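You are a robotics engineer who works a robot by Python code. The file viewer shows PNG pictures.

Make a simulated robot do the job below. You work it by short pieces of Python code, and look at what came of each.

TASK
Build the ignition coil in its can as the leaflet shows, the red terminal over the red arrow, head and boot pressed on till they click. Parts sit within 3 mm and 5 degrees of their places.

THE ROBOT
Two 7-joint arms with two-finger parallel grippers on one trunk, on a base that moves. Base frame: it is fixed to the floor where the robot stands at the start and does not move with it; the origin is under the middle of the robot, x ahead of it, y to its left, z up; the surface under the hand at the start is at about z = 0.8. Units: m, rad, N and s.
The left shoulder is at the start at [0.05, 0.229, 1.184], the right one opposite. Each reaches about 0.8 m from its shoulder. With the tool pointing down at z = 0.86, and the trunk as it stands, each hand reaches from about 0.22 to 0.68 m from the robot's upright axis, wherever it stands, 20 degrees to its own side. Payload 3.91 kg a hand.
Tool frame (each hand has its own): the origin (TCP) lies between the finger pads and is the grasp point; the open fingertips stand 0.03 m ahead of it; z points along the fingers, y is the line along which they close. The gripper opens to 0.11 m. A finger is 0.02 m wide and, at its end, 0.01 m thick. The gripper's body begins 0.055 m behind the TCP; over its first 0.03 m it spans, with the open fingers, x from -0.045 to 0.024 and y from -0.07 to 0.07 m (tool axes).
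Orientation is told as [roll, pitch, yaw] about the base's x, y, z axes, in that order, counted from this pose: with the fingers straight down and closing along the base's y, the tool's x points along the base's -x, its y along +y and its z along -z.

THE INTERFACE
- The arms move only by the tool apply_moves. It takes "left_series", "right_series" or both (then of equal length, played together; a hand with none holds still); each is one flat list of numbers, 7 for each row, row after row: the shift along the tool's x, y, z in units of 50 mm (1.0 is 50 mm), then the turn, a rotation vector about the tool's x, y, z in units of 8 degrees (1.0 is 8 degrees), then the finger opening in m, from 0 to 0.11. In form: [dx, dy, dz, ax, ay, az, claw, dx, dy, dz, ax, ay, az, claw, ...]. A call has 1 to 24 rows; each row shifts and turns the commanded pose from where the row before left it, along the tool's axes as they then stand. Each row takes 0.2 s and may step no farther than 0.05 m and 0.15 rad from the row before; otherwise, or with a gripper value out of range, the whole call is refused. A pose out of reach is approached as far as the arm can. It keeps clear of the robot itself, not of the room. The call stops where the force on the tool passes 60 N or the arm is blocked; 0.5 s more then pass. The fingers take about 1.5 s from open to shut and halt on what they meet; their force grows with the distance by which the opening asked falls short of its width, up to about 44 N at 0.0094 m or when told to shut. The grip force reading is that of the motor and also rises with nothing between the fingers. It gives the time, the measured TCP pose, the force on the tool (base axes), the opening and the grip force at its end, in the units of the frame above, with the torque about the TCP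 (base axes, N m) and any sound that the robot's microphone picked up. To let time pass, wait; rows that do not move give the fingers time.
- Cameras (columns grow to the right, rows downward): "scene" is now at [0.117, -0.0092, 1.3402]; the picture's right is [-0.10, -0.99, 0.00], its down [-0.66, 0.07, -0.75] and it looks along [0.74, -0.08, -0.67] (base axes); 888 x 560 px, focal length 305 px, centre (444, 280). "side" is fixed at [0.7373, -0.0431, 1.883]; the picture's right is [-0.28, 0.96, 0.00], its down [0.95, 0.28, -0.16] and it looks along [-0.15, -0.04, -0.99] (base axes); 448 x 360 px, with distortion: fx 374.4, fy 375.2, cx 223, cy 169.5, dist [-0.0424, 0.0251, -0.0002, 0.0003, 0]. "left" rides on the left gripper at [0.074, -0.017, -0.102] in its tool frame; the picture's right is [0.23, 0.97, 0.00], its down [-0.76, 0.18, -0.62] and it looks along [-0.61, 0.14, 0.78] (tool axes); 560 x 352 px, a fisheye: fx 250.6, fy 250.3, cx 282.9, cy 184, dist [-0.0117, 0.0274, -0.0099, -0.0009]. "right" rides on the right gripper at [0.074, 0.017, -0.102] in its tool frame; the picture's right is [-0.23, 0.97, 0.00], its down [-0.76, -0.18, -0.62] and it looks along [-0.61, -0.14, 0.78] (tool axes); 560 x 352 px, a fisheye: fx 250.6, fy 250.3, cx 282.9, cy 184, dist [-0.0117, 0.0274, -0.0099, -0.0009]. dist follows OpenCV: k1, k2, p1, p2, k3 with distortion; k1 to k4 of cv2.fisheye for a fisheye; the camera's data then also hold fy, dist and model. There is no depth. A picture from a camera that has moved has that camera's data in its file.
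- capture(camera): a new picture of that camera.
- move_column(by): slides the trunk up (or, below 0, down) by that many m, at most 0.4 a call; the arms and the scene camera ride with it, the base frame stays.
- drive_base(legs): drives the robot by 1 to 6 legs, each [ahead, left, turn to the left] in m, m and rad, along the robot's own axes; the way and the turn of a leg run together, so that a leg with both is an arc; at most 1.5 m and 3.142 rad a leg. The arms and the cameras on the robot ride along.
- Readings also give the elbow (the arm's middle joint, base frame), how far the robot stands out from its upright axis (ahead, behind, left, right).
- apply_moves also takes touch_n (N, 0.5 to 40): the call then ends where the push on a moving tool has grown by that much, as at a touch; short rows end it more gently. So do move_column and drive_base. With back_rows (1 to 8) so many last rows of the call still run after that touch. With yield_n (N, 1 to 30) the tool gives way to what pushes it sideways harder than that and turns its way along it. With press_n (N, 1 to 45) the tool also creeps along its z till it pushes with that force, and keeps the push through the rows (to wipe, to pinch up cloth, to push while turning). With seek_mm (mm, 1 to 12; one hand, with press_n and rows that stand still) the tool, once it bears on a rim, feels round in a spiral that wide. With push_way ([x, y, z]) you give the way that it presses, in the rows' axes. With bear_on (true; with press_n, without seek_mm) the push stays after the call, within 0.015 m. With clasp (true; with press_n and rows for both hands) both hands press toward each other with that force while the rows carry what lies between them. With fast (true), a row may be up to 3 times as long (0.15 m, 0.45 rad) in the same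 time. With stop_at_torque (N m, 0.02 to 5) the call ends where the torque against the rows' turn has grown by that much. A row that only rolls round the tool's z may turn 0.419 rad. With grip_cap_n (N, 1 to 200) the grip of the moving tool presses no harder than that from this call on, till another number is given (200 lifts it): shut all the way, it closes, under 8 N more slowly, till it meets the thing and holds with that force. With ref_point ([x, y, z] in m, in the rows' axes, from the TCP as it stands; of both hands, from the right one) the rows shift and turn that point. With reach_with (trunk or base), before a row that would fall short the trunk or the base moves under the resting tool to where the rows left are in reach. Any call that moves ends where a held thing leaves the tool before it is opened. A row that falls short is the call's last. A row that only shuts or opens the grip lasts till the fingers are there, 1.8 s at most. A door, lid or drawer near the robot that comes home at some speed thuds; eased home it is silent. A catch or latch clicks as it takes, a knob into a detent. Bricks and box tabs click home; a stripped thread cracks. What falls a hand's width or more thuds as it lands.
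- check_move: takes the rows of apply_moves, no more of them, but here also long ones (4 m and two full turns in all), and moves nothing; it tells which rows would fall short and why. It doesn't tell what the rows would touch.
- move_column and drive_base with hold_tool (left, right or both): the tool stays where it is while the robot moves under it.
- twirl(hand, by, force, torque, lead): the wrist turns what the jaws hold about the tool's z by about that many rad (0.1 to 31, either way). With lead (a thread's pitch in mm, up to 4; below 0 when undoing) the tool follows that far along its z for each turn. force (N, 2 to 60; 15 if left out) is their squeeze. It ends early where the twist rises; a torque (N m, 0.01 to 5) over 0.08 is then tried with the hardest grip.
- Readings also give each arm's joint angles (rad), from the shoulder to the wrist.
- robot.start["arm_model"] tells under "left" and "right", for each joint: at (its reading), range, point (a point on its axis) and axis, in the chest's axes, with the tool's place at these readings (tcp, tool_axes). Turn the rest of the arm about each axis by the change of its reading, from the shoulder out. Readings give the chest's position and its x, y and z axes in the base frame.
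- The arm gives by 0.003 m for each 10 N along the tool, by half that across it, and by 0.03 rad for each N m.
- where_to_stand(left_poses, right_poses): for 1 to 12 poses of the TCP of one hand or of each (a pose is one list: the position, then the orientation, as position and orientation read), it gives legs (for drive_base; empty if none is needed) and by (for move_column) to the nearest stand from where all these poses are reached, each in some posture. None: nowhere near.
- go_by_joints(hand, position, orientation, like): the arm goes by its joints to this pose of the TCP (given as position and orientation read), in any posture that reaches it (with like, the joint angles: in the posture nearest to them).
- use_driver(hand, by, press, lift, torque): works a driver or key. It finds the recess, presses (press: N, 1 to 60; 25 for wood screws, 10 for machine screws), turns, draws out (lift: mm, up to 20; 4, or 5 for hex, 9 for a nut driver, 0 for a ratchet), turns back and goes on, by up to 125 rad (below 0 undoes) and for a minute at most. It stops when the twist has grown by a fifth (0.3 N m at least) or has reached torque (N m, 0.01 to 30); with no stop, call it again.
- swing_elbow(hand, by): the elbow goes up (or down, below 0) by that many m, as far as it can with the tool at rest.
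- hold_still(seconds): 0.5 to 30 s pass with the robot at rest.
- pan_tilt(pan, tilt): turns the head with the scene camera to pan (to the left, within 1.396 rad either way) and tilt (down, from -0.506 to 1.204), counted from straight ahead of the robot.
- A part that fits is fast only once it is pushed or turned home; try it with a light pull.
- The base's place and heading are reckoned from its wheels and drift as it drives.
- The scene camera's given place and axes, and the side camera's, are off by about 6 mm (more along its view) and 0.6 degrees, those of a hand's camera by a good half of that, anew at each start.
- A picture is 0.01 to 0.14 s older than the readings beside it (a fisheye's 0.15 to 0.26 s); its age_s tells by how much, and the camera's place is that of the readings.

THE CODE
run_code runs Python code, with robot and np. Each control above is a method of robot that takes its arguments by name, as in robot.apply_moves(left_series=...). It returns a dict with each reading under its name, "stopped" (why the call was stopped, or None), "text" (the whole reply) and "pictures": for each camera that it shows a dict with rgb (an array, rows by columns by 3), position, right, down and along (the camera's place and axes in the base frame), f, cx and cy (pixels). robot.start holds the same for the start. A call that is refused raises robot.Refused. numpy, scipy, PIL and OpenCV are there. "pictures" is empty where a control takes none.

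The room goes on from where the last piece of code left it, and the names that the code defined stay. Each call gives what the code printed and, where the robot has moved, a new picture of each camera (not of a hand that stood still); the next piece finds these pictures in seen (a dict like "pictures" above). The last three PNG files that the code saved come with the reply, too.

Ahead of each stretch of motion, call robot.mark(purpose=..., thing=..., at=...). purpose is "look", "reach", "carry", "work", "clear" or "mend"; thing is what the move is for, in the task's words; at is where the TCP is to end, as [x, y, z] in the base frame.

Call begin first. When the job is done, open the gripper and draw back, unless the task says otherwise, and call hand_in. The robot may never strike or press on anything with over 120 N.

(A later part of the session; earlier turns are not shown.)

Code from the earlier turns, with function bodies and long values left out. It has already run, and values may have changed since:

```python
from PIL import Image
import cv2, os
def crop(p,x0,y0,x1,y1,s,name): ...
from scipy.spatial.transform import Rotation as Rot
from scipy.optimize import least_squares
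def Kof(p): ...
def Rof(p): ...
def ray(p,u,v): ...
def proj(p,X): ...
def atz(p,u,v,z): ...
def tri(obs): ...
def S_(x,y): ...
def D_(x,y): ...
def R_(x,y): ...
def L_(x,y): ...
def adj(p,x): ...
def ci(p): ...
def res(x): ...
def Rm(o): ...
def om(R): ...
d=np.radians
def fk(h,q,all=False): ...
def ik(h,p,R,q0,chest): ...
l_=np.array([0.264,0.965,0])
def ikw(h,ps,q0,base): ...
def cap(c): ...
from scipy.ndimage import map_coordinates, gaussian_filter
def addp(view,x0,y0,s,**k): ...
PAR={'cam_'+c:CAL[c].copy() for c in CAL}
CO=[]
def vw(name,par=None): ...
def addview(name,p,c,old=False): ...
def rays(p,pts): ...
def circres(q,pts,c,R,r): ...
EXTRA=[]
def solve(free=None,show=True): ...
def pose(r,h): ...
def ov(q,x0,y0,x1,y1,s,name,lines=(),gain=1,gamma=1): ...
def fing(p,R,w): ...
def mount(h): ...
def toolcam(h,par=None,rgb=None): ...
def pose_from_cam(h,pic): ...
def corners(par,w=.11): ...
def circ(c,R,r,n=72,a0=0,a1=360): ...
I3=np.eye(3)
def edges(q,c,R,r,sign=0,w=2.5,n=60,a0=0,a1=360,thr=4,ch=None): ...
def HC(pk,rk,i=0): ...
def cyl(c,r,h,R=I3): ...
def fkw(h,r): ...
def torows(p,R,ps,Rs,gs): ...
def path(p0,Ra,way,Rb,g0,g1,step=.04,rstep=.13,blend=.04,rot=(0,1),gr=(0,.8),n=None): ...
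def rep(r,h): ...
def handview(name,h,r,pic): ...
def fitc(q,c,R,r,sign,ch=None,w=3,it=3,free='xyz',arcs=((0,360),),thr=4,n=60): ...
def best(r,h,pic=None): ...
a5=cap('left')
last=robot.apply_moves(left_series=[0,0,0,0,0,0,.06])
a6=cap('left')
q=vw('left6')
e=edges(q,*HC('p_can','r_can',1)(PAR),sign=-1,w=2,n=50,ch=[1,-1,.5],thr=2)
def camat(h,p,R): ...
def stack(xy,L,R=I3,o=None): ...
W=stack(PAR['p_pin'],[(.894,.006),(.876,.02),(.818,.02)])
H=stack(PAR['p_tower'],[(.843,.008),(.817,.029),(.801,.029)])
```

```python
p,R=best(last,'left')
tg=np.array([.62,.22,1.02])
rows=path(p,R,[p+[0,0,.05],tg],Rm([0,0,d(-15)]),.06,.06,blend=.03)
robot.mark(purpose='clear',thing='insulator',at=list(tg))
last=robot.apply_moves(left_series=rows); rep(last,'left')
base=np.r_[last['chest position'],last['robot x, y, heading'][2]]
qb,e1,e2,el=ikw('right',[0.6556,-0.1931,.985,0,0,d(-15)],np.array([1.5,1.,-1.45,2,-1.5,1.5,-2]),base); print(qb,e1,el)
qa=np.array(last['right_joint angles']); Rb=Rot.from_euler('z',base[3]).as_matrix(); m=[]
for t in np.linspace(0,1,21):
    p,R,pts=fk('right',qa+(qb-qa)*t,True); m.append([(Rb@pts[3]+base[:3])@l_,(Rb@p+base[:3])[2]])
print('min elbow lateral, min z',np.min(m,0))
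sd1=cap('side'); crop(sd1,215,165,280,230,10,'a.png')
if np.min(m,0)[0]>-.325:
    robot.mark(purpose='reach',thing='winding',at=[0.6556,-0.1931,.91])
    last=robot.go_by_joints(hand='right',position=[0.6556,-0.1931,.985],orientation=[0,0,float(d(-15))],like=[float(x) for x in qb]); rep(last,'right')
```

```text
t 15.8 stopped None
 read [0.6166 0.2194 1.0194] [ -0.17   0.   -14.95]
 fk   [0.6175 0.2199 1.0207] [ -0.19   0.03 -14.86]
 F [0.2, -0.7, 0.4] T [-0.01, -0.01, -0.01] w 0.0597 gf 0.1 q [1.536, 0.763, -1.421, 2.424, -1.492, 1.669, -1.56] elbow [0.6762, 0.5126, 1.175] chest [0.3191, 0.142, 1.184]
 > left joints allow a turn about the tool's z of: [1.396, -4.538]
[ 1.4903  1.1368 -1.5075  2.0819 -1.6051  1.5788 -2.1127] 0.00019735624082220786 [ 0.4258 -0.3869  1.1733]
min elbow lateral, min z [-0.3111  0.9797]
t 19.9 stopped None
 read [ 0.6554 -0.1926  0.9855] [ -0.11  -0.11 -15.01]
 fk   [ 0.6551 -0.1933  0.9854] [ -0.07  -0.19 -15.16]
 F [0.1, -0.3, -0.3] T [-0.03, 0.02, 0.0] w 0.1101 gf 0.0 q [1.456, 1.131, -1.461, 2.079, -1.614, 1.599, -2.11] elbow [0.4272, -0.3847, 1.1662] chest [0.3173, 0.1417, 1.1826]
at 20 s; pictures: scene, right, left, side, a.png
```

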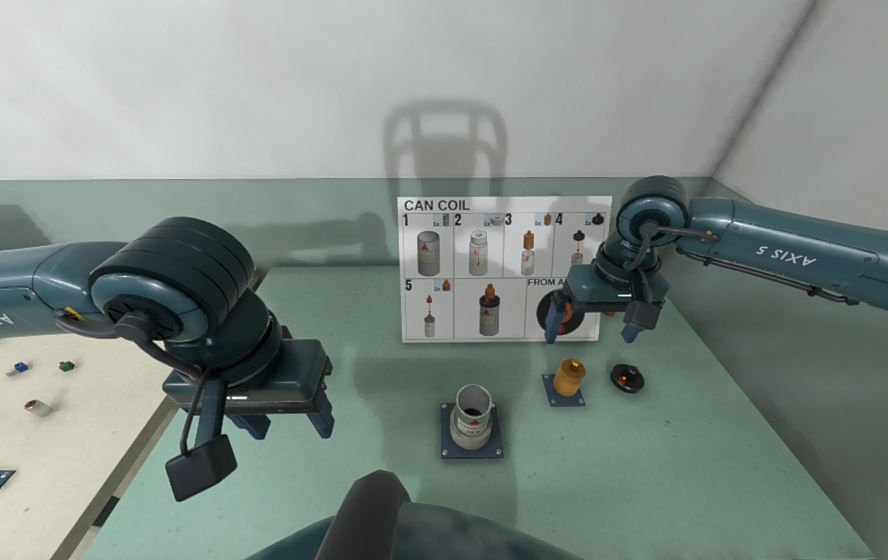

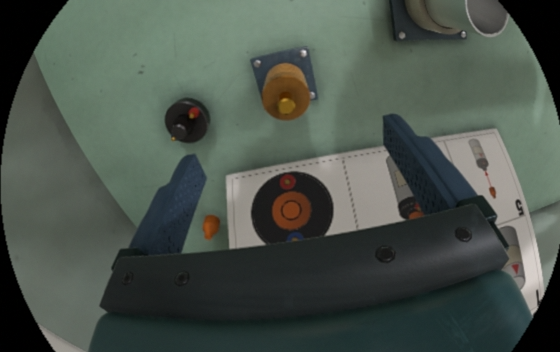

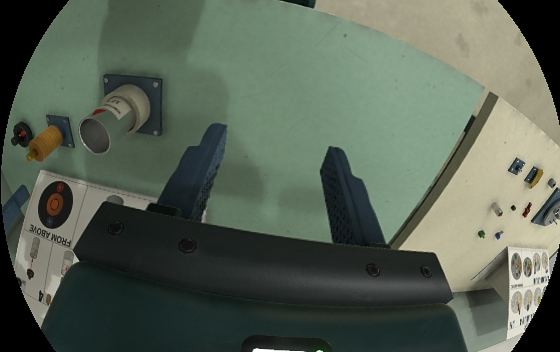

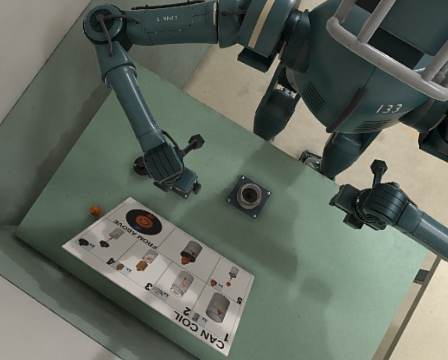

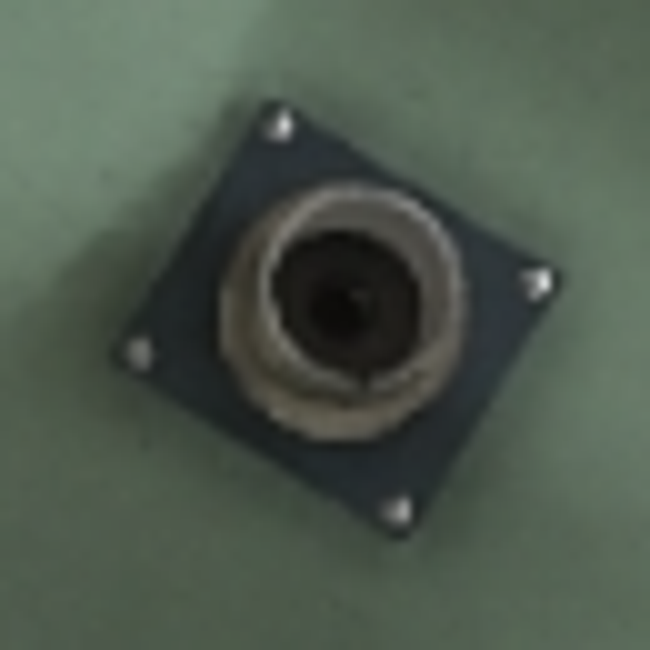

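```python
b2=cap('right'); p,R=handview('right2','right',last,b2); print(p,pose_from_cam('right',b2)[0])
q=vw('right2')
W=stack(PAR['p_pin'],[(.894,.0065),(.875,.0203),(.817,.0203)])
ov(q,155,35,330,155,8,'a.png',W+[proj(q,[PAR['p_'+k] for k in['w1','w2','w4','rtip','btip','tower']])],gamma=.7)
ov(q,380,0,520,55,8,'b.png',[circ(PAR['p_can'],I3,.026),proj(q,[PAR['p_'+k] for k in['s3','s4']])])
ov(q,185,200,245,255,14,'c.png',stack(PAR['p_boot'],[(.838,.006),(.822,.013),(.801,.013)]))
```

```text
[ 0.655  -0.193   0.9852] [ 0.6547 -0.1928  0.9849]
at 20 s; pictures: a.png, b.png, c.png
```

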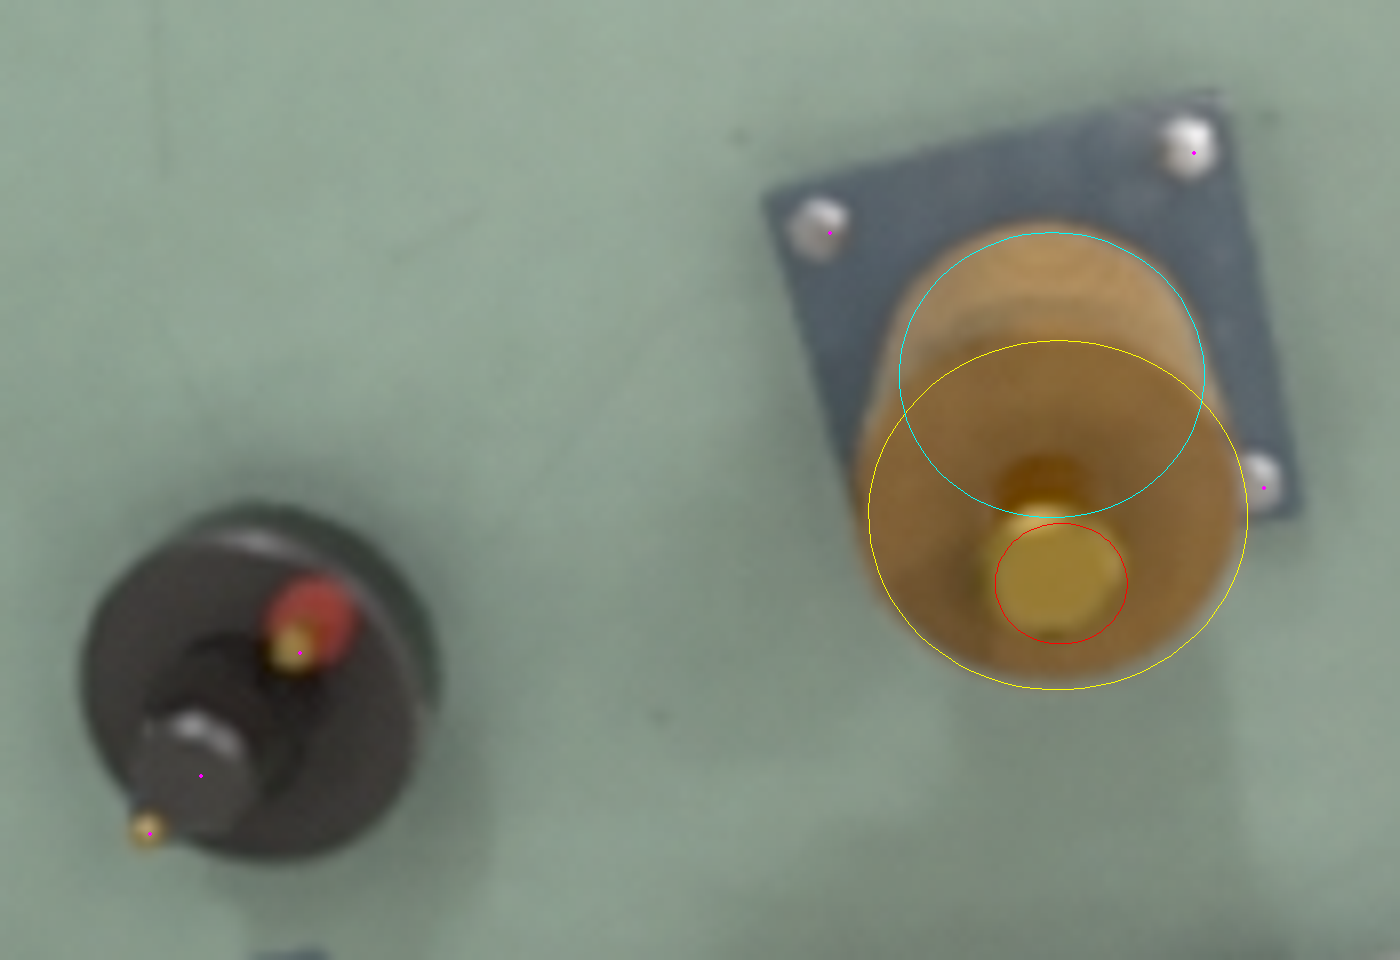

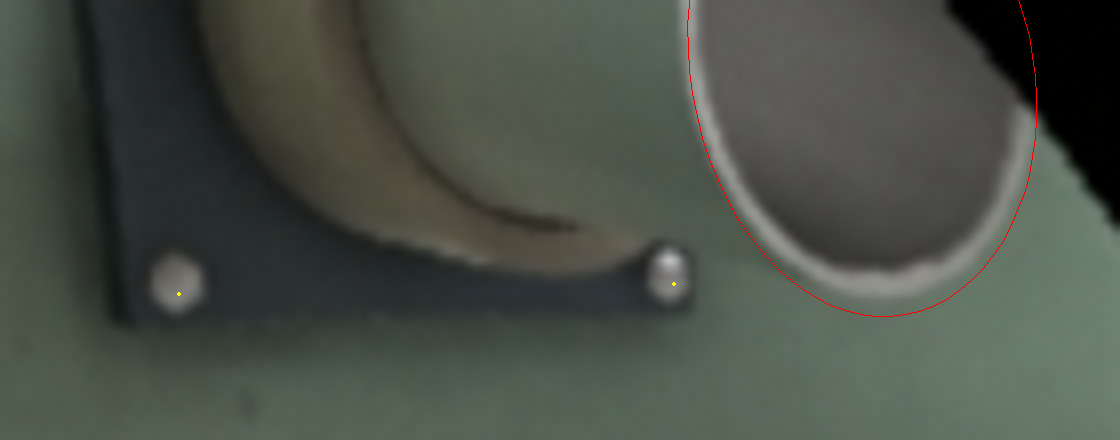

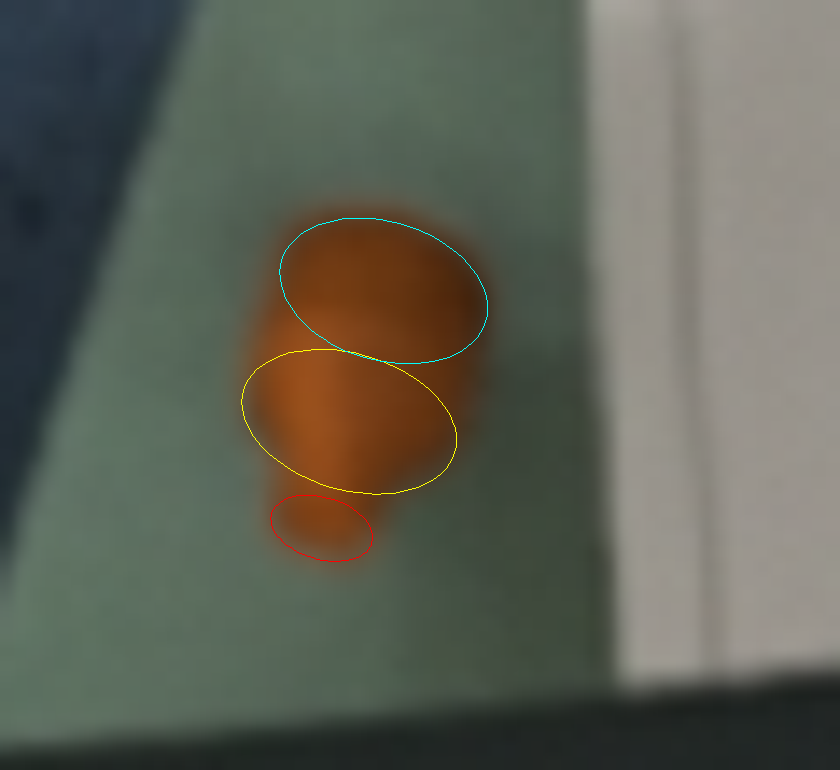

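```python
addp('right2',155,35,8,w2=(819,229),w1=(1186,146),w4=(1254,481),pin=(1052,571),rtip=(291,651),btip=(147,831),tower=(193,773))
addp('right2',380,0,8,s3=(177,283),s4=(668,275))
addp('right2',185,200,14,boot=(327,522))
e=edges(q,*HC('p_can','r_can',1)(PAR),sign=-1,w=3.5,n=40,a0=-110,a1=30); CO.append((HC('p_can','r_can',1),'right2',e,.5))
solve(show=['cam_r','p_can','v_right','p_pin','p_tower','p_boot','p_rt','p_bt'])
def raw(vn):
    par=dict(PAR); par['v_'+vn]=np.zeros(6); return vw(vn,par)
c,r_,e,sd_=fitc(raw('right2'),np.r_[PAR['p_pin'][:2],.875],I3,.0203,-1,ch=[1,-.5,-.5],free='xyr',arcs=((-100,100),)); print(c,r_,sd_,atz(raw('right2'),155+1052/8-.5,35+571/8-.5,.893))
RW=Rm([0,0,d(-15)])
tg=np.r_[(c[:2]+PAR['p_pin'][:2])/2,.910]
rows=path(p,R,[tg],RW,.10,.028,n=7,gr=(0,.75))
last=robot.apply_moves(right_series=rows); rep(last,'right')
```

```text
cost 142.5 n 1029
cam_right [-0.003  -0.0012  0.0077  0.0029 -0.0003 -0.0027] +- [0.4 0.8 0.9 2.2 1.9 1.7]
v_right0 [ 0.0004  0.0008  0.0001  0.0014 -0.0009 -0.0006] +- [0.7 0.8 0.6 1.6 1.4 1.4]
v_right1 [-0.0008 -0.0007 -0.0004 -0.0001 -0.0001  0.0015] +- [0.6 0.5 0.5 1.3 1.2 1.4]
p_rtip [ 0.6322 -0.2989  0.8329] +- [1.1 1.2 1.6]
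p_btip [ 0.6424 -0.3379  0.8323] +- [1.3 2.2 3.1]
p_tower [ 0.6372 -0.3179  0.8425] +- [1.1 1.  1.3]
p_can [ 0.6351 -0.0018  0.9034] +- [0.9 0.4 0.7]
p_pin [ 0.6547 -0.1931  0.893 ] +- [1.  0.6 1. ]
p_boot [ 0.8004 -0.4105  0.8365] +- [2.7 3.4 2.9]
v_right2 [ 0.0004  0.0004  0.0006 -0.0002  0.0006 -0.0027] +- [0.5 0.4 0.5 1.3 1.3 1.6]
[ 0.6534 -0.1931  0.875 ] 0.020893359354837056 0.21976400820740444 [ 0.654  -0.1932  0.893 ]
t 21.7 stopped None
 read [ 0.6533 -0.1907  0.9082] [  0.11   0.06 -15.01]
 fk   [ 0.6534 -0.1929  0.9089] [  0.14  -0.03 -15.03]
 F [-0.4, 0.2, 0.2] T [0.0, 0.02, -0.01] w 0.0284 gf 0.0 q [1.3, 1.115, -1.536, 2.044, -1.772, 1.438, -2.117] elbow [0.425, -0.3831, 1.1432] chest [0.3173, 0.1417, 1.1826]
 > right joints allow a turn about the tool's z of: [5.061, -0.873]
at 22 s; pictures: scene, right, side
```

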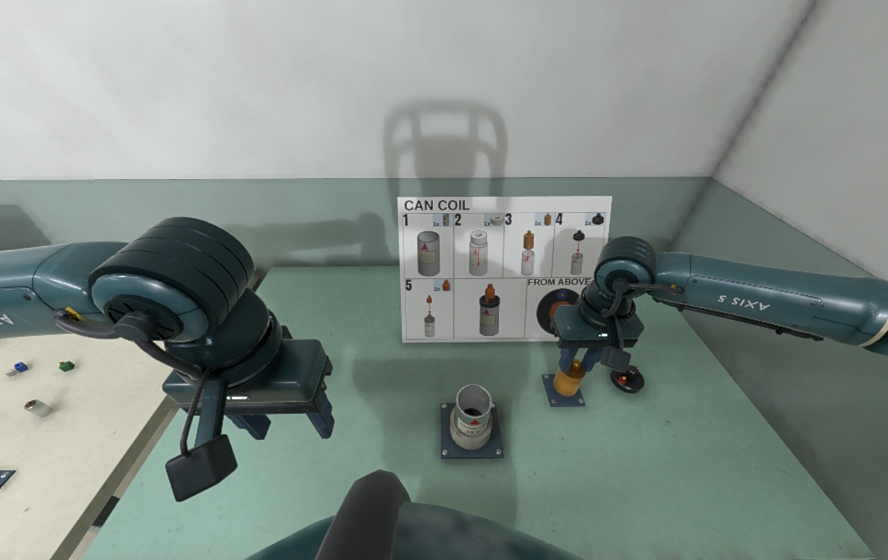

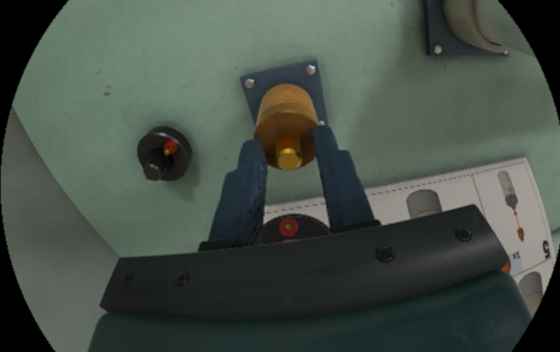

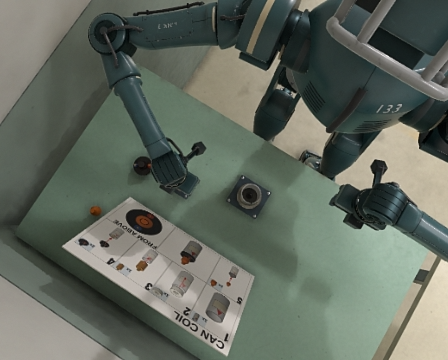

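```python
b3=cap('right'); p,R=handview('right3','right',last,b3); print(p,pose_from_cam('right',b3)[0])
q=vw('right3')
c,r_,e,sd_=fitc(q,np.r_[PAR['p_pin'][:2],.875],I3,.0205,1,free='xy',arcs=((110,220),),thr=2); print(c,r_,sd_,R.T@(c-p))
W=stack(PAR['p_pin'],[(.893,.0068),(.875,.0068),(.875,.0205),(.817,.0205)])
ov(q,225,75,355,215,8,'a.png',W+fing(p,R,.028))
```

```text
[ 0.6531 -0.1923  0.9087] [ 0.6527 -0.1924  0.9088]
[ 0.6533 -0.1934  0.875 ] 0.0205 0.6580949933797003 [-0.0005 -0.0012  0.0337]
at 22 s; pictures: a.png
```

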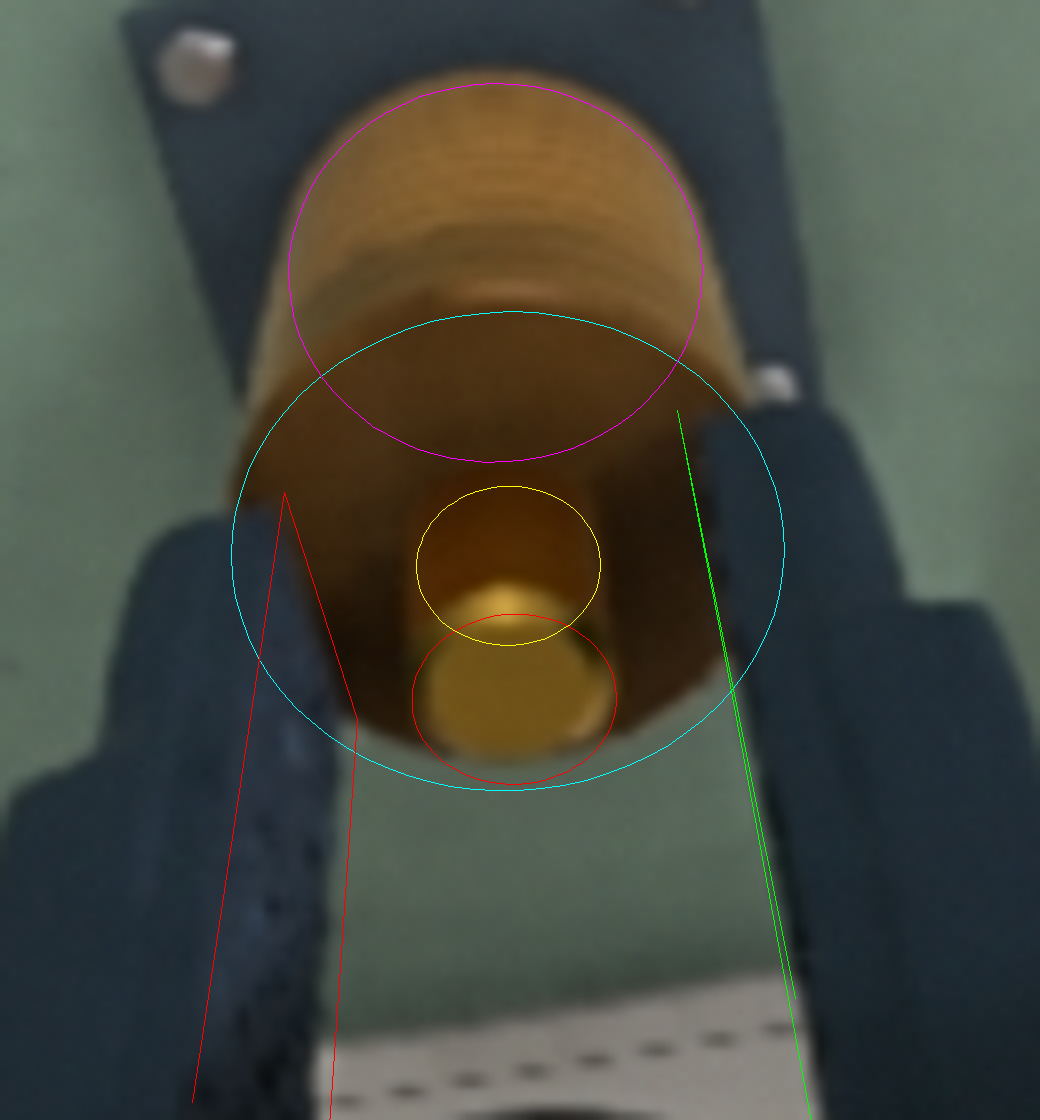

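```python
rows=[0,-.02,-.02,0,0,0,.022, 0,0,0,0,0,0,.006]
last=robot.apply_moves(right_series=rows); rep(last,'right')
if 0.009<last['right_gripper_width']<0.016:
    p,R=best(last,'right')
    tg=np.array([0.6335,-0.002,1.028])
    rows=path(p,R,[[p[0],p[1],1.045],tg+[0,-.03,.017],tg],RW,.006,.006,step=.035,blend=.07)
    print(len(rows)//7,robot.check_move(right_series=rows)['text'])
    robot.mark(purpose='carry',thing='winding',at=[0.6335,-0.002,0.924])
    last=robot.apply_moves(right_series=rows); rep(last,'right')
```

```text
t 22.8 stopped None
 read [ 0.6528 -0.194   0.9097] [  0.11   0.06 -15.01]
 fk   [ 0.6529 -0.1939  0.9095] [  0.02   0.09 -15.05]
 F [-0.1, 0.3, -0.1] T [0.0, 0.06, 0.01] w 0.0133 gf 28.2 q [1.3, 1.117, -1.534, 2.044, -1.77, 1.442, -2.119] elbow [0.425, -0.3831, 1.1432] chest [0.3173, 0.1417, 1.1826]
 > right joints allow a turn about the tool's z of: [5.061, -0.873]
12 every row is in reach
t 25.7 stopped None
 read [ 0.6332 -0.0038  1.0283] [  0.11   0.06 -15.01]
 fk   [ 0.6328 -0.004   1.0262] [  0.06   0.17 -15.19]
 F [-0.5, 0.6, -5.0] T [0.0, 0.0, 0.0] w 0.0133 gf 28.5 q [1.559, 0.592, -1.436, 2.168, -1.504, 1.681, -1.475] elbow [0.5638, -0.2924, 1.184] chest [0.3182, 0.1411, 1.1822]
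 > right joints allow a turn about the tool's z of: [4.538, -1.396]
at 26 s; pictures: scene, right, side
```

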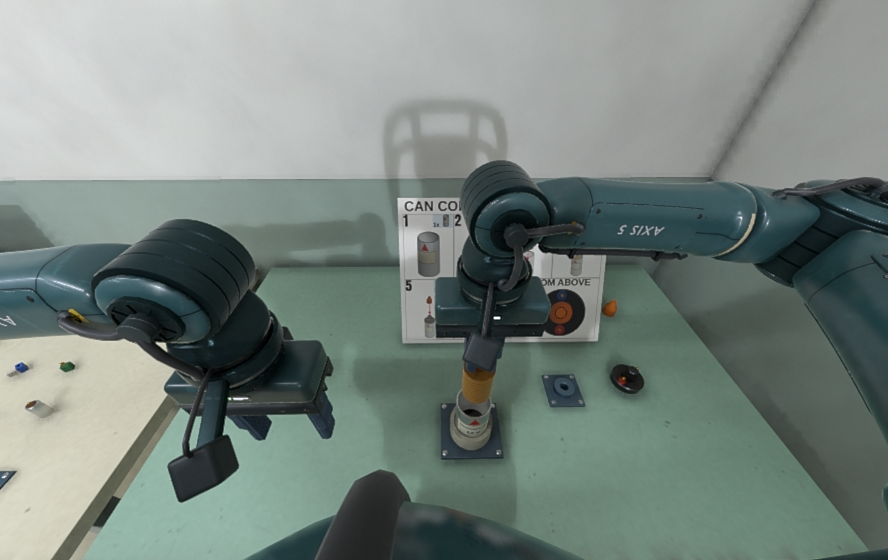

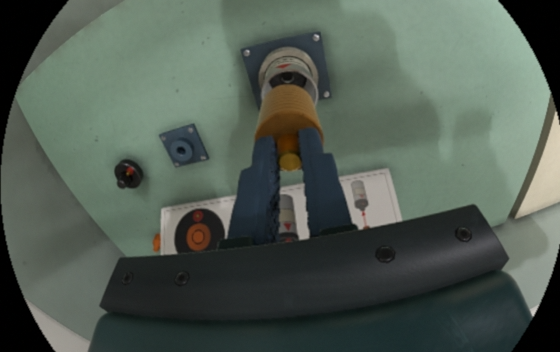

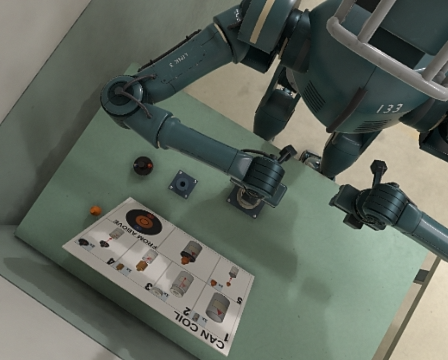

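```python
b4=cap('right'); a7=cap('left'); s7=cap('scene')
handview('left7','left',last,a7); addview('scene7',s7,'scene')
p,R=handview('right4','right',last,b4); print(p,pose_from_cam('right',b4)[0])
def held(L,p,R,off=(0,0)): return [circ(p+R@[off[0],off[1],z],R,r) for z,r in L]
W=held([(.017,.007),(.0355,.0207),(.0935,.0207),(.105,.006)],p,R)+[circ(PAR['p_can'],I3,.026)]
SC=lambda q:[proj(q,[PAR['p_s%d'%i] for i in(1,2,3,4)])]
q=vw('right4'); ov(q,225,25,355,185,7,'a.png',W+SC(q))
q=vw('left7'); ov(q,10,65,175,195,8,'b.png',W+SC(q))
q=vw('scene7'); ov(q,425,330,525,470,8,'c.png',W+SC(q))
```

```text
[ 0.6329 -0.0035  1.0281] [ 0.6328 -0.0028  1.0298]
at 26 s; pictures: a.png, b.png, c.png
```

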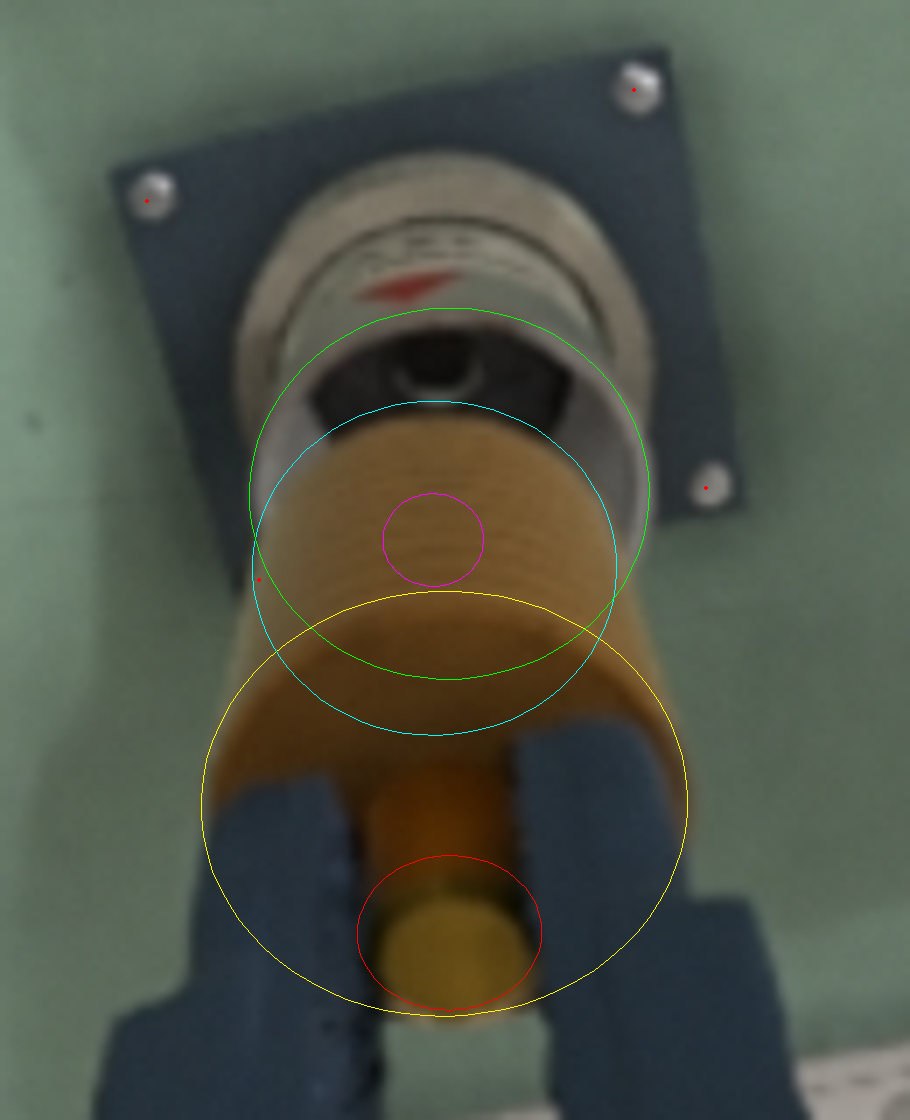

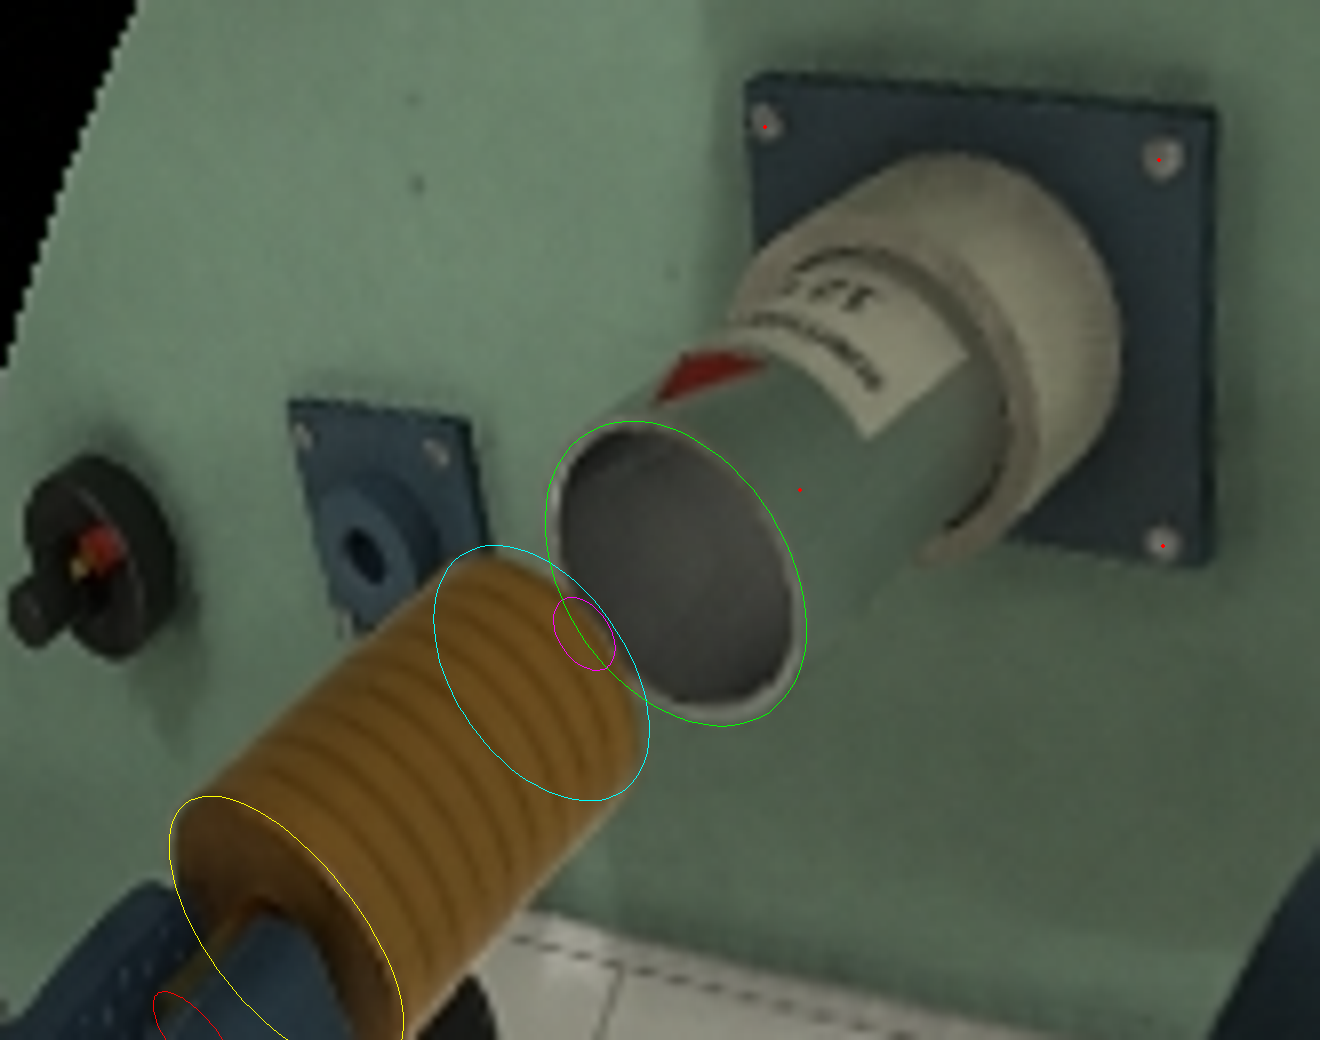

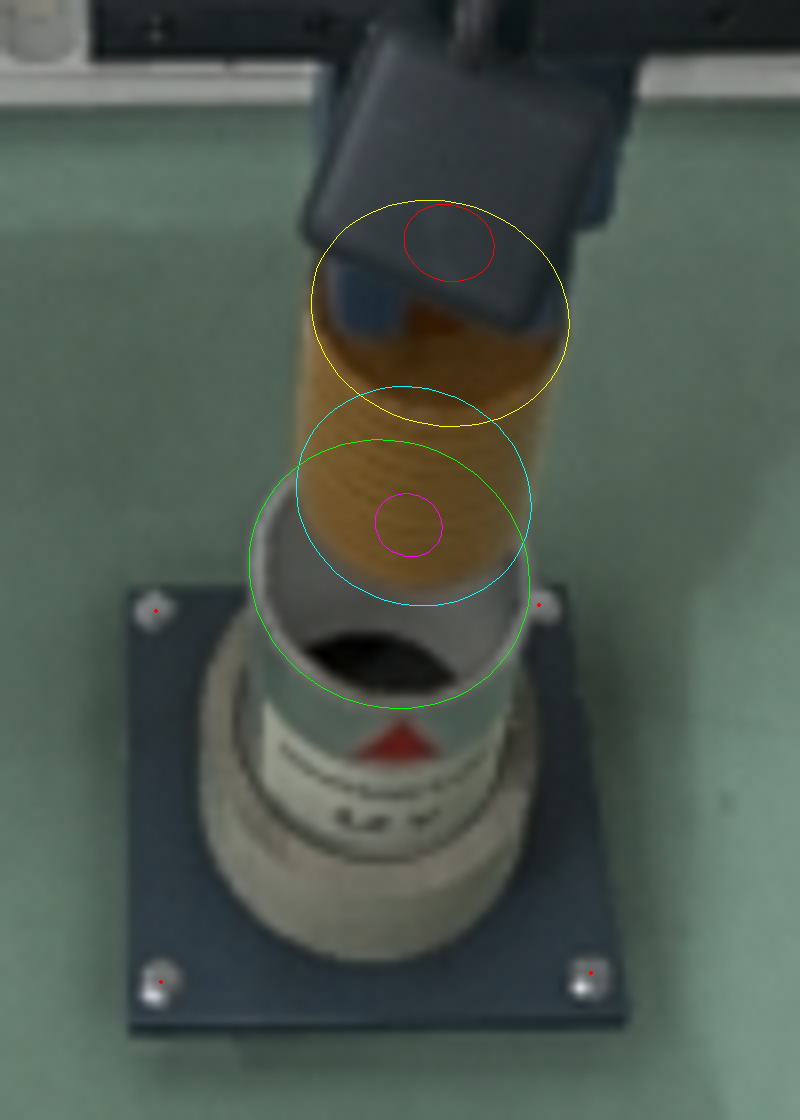

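```python
addp('right4',225,25,7,s2=(152,196),s1=(637,87),s4=(711,484),atip=(413,305),aL=(352,300),aR=(466,274))
addp('left7',10,65,8,s2=(766,121),s1=(1162,157),s4=(1162,544),atip=(653,403),aR=(770,364))
addp('scene7',425,330,8,s4=(153,610),s1=(159,981),s2=(590,976))
for vn in ['left7','scene7']:
    e=edges(vw(vn),*HC('p_can','r_can',1)(PAR),sign=-1,w=1.5,n=30,a0=20,a1=220,ch=[1,-.5,.5]); CO.append((HC('p_can','r_can',1),vn,e,.5))
solve(show=['cam_r','p_can','v_right4','v_left7','v_scene7','p_a'])
def sil(q,c0,c1,r0,r1,ch,w=3,n=8,thr=3):
    # edge points on both silhouette lines of a cylinder
    g=q['rgb'].astype(float)@np.array(ch); out=[]
    ax=(c1-c0)/np.linalg.norm(c1-c0)
    for t in np.linspace(.1,.9,n):
        c=c0+(c1-c0)*t; v=q['position']-c; v-=ax*(v@ax); D=np.linalg.norm(v); v/=D; sdir=np.cross(ax,v); r=r0+(r1-r0)*t
        for s_ in(1,-1):
            nr=v*r/D+s_*sdir*np.sqrt(1-(r/D)**2); a,b=proj(q,[c+nr*r,c+nr*r*1.05]); nn=(b-a)/np.linalg.norm(b-a)
            s=np.arange(-w-.5,w+.51,.1); pp=a+s[:,None]*nn; vv=map_coordinates(g,[pp[:,1],pp[:,0]],order=3); dv=vv[:-10]-vv[10:]; i=dv.argmax()
            if dv[i]>thr and 0<i<len(dv)-1: out.append(pp[i+5])
    return np.array(out).reshape(-1,2)
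def silres(q,pts,c0,c1,r):
    ax=(c1-c0)/np.linalg.norm(c1-c0); D=rays(q,pts); nn=np.cross(D,ax); nn/=np.linalg.norm(nn,axis=1)[:,None]
    return (np.abs(nn@(c0-q['position']))-r)*q['f']/np.linalg.norm((c0+c1)/2-q['position'])
ct=p+R@[-.002,0,.035]; cb=p+R@[-.002,0,.093]; rw=.0205
Qs={vn:vw(vn) for vn in['right4','left7','scene7']}; arcs={'right4':(115,245),'left7':(40,170),'scene7':(85,215)}
ch=[1,0,-1]
for it in range(2):
    E={vn:(sil(q,ct,cb,rw,rw,ch),edges(q,cb,I3,rw,sign=-1,ch=ch,w=3,n=20,a0=arcs[vn][0],a1=arcs[vn][1])) for vn,q in Qs.items()}
    def f(x):
        a=np.r_[x[:2],ct[2]]; return np.concatenate([np.r_[silres(Qs[vn],E[vn][0],a,x[2:5],x[5]),circres(Qs[vn],E[vn][1],x[2:5],I3,x[5])] for vn in Qs])
    s=least_squares(f,np.r_[ct[:2],cb,rw],loss='soft_l1',f_scale=.3,x_scale=.001); ct=np.r_[s.x[:2],ct[2]]; cb=s.x[2:5]; rw=s.x[5]; print(ct,cb,rw,s.fun.std())
print(PAR['p_can']-cb,PAR['p_can']-ct, p)
```

```text
cost 161.1 n 1140
cam_right [-0.003  -0.0013  0.0077  0.004  -0.     -0.0023] +- [0.4 0.8 0.9 2.2 1.9 1.6]
p_can [ 0.6352 -0.0018  0.9034] +- [0.8 0.4 0.7]
p_atip [0.6098 0.0056 0.9015] +- [0.9 0.4 1. ]
p_aR [0.613  0.013  0.8819] +- [0.9 0.4 1. ]
p_aL [ 0.6095 -0.0035  0.8794] +- [1.1 0.4 2.5]
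v_left7 [ 0.0001  0.0004 -0.      0.0002 -0.0001  0.001 ] +- [0.4 0.5 0.4 1.3 1.2 1.5]
v_scene7 [-0.0001 -0.0001  0.0001 -0.0001  0.0001  0.0004] +- [0.4 0.5 0.5 1.  1.1 1.4]
v_right4 [-0.0002  0.     -0.      0.0006  0.0006  0.0002] +- [0.4 0.4 0.5 1.3 1.4 1.4]
[ 0.6342 -0.0037  0.9931] [ 0.634  -0.0039  0.9371] 0.02079736265454278 0.3717022328001267
[ 0.6342 -0.0037  0.9931] [ 0.634  -0.004   0.9371] 0.02079259565244996 0.3621554301117045
[ 0.0011  0.0022 -0.0337] [ 0.001   0.0019 -0.0897] [ 0.6329 -0.0035  1.0281]
at 26 s; pictures: none, as the robot has not moved
```

```python
goal=p+[.0011,.0021,0]
rows=path(p,R,[goal-[0,0,.015],goal-[0,0,.08]],R,.006,.006,step=.018)
last=robot.apply_moves(right_series=rows); rep(last,'right')
b5=cap('right'); p,R=best(last,'right',b5); print(p,goal)
if last['stopped'] is None and last['right_contact_force'][2]<-3:
    dxy=goal-p; dxy[2]=0
    zs=[.004,.008,.012,.016,.019,.022,.024,.026,.028,.030,.032]
    rows=torows(p,R,[p+dxy-[0,0,z] for z in zs],[R]*len(zs),[.006]*len(zs))
    last=robot.apply_moves(right_series=rows,touch_n=6); rep(last,'right')
```

```text
t 27.3 stopped None
 read [ 0.6348 -0.      0.9495] [  0.11   0.06 -15.01]
 fk   [ 0.6355 -0.0023  0.9473] [  0.02   0.07 -15.12]
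 F [0.1, -0.7, -5.0] T [0.01, 0.02, -0.01] w 0.0133 gf 28.0 q [1.412, 0.59, -1.566, 2.152, -1.726, 1.573, -1.494] elbow [0.5605, -0.2925, 1.1455] chest [0.3182, 0.141, 1.1822]
 > right joints allow a turn about the tool's z of: [4.538, -1.396]
[ 0.6352 -0.0012  0.9486] [ 0.634  -0.0014  1.0281]
t 29.6 stopped stopped in row 9 (right hand): the force on the tool changed by as much as was asked; the commanded pose now lies on the row's line, as far along as the tool got
 read [ 0.6348 -0.0006  0.9261] [  0.11   0.17 -15.01]
 fk   [ 0.6348 -0.0007  0.9246] [  0.14   0.1  -15.1 ]
 F [-0.1, 0.2, -1.8] T [-0.03, 0.02, -0.01] w 0.0133 gf 28.6 q [1.37, 0.585, -1.602, 2.138, -1.787, 1.539, -1.497] elbow [0.5589, -0.2896, 1.1279] chest [0.3181, 0.1411, 1.1821]
 > right joints allow a turn about the tool's z of: [4.538, -1.396]
 > stopped in row 9 (right hand): the force on the tool changed by as much as was asked; the commanded pose now lies on the row's line, as far along as the tool got
at 30 s; pictures: scene, right, side
```

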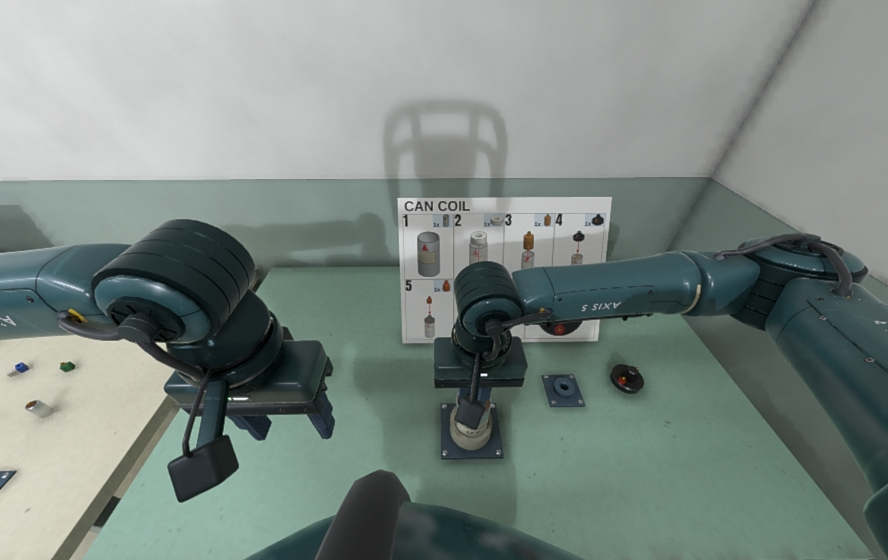

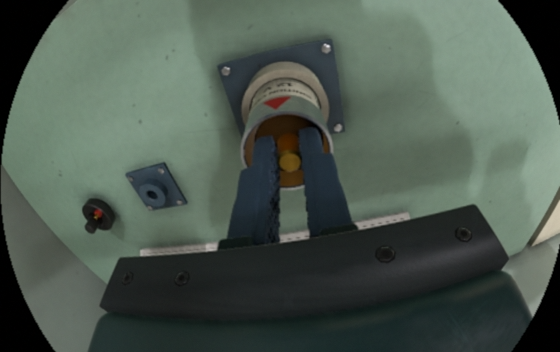

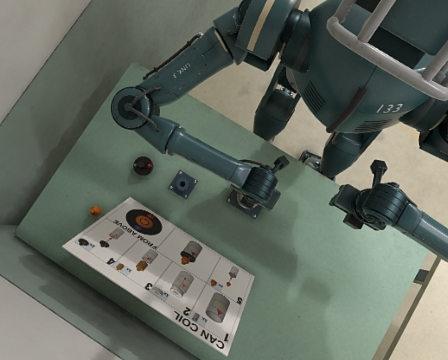

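```python
b6=cap('right')
robot.mark(purpose='clear',thing='winding',at=[0.635,-0.001,0.975])
last=robot.apply_moves(right_series=[0,0,0,0,0,0,.0178]); rep(last,'right')
```

```text
t 30.1 stopped None
 read [ 0.6353 -0.0003  0.9269] [  0.11   0.17 -15.01]
 fk   [ 0.6361 -0.0009  0.9249] [  0.17   0.14 -15.17]
 F [0.1, 0.0, 0.2] T [-0.02, 0.0, 0.02] w 0.0176 gf 0.1 q [1.37, 0.585, -1.6, 2.133, -1.785, 1.539, -1.501] elbow [0.5589, -0.2896, 1.1279] chest [0.318, 0.1412, 1.1822]
 > right joints allow a turn about the tool's z of: [4.538, -1.396]
at 30 s; pictures: scene, right, side
```

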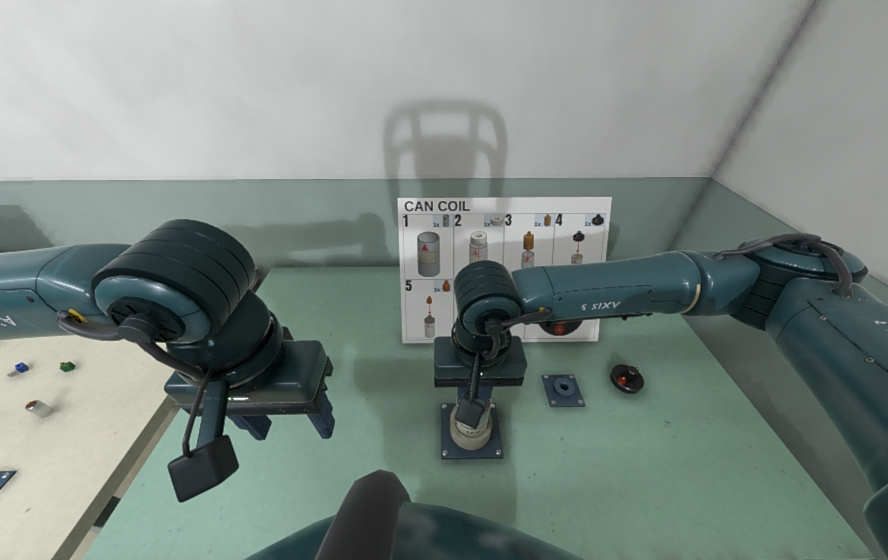

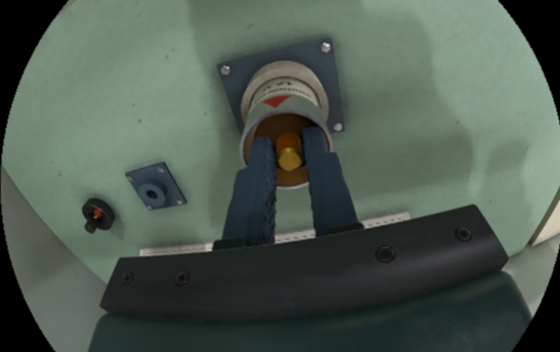

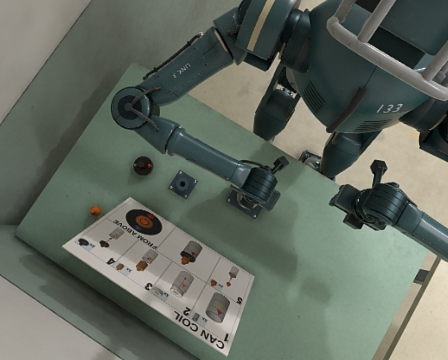

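```python
b7=cap('right'); p,R=handview('right7','right',last,b7); q=vw('right7')
def side_by(name,*fs):
    ims=[np.array(Image.open(f)) for f in fs]; h=max(i.shape[0] for i in ims)
    for f in fs: os.remove(f)
    Image.fromarray(np.hstack([np.pad(i,((0,h-i.shape[0]),(0,0),(0,0))) for i in ims])).save(name)
W=stack(PAR['p_can'],[(.9034,.026),(.891,.0208),(.909,.006)])
ov(dict(q,rgb=b6['rgb']),235,80,345,200,6,'t1.png',W,gamma=.7); ov(q,235,80,345,200,6,'t2.png',W,gamma=.7); side_by('a.png','t1.png','t2.png')
ov(vw('right4'),260,60,320,100,12,'t1.png',stack(PAR['p_can'],[(.834,.01),(.834,.023)]),gamma=.5)
ov(vw('right7'),120,160,195,215,9,'t2.png',stack(PAR['p_pin'],[(.8185,.016),(.8185,.007)]),gamma=.7); side_by('b.png','t1.png','t2.png')
H=stack(PAR['p_tower'],[(.8415,.009),(.8175,.028),(.808,.028),(.8175,.012)])
ov(vw('right3'),130,118,200,190,10,'t1.png',H,gamma=.5); ov(vw('left6'),15,88,65,142,14,'t2.png',H,gamma=.5); side_by('c.png','t1.png','t2.png')
v=PAR['p_rtip']-PAR['p_btip']; print(np.degrees(np.arctan2(v[1],v[0])),np.linalg.norm(v),PAR['p_tower'],(PAR['p_rtip']+PAR['p_btip'])/2)
```

```text
104.6250560925843 0.04046636049462574 [ 0.6374 -0.3179  0.8425] [ 0.6375 -0.3185  0.8326]
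at 30 s; pictures: a.png, b.png, c.png
```

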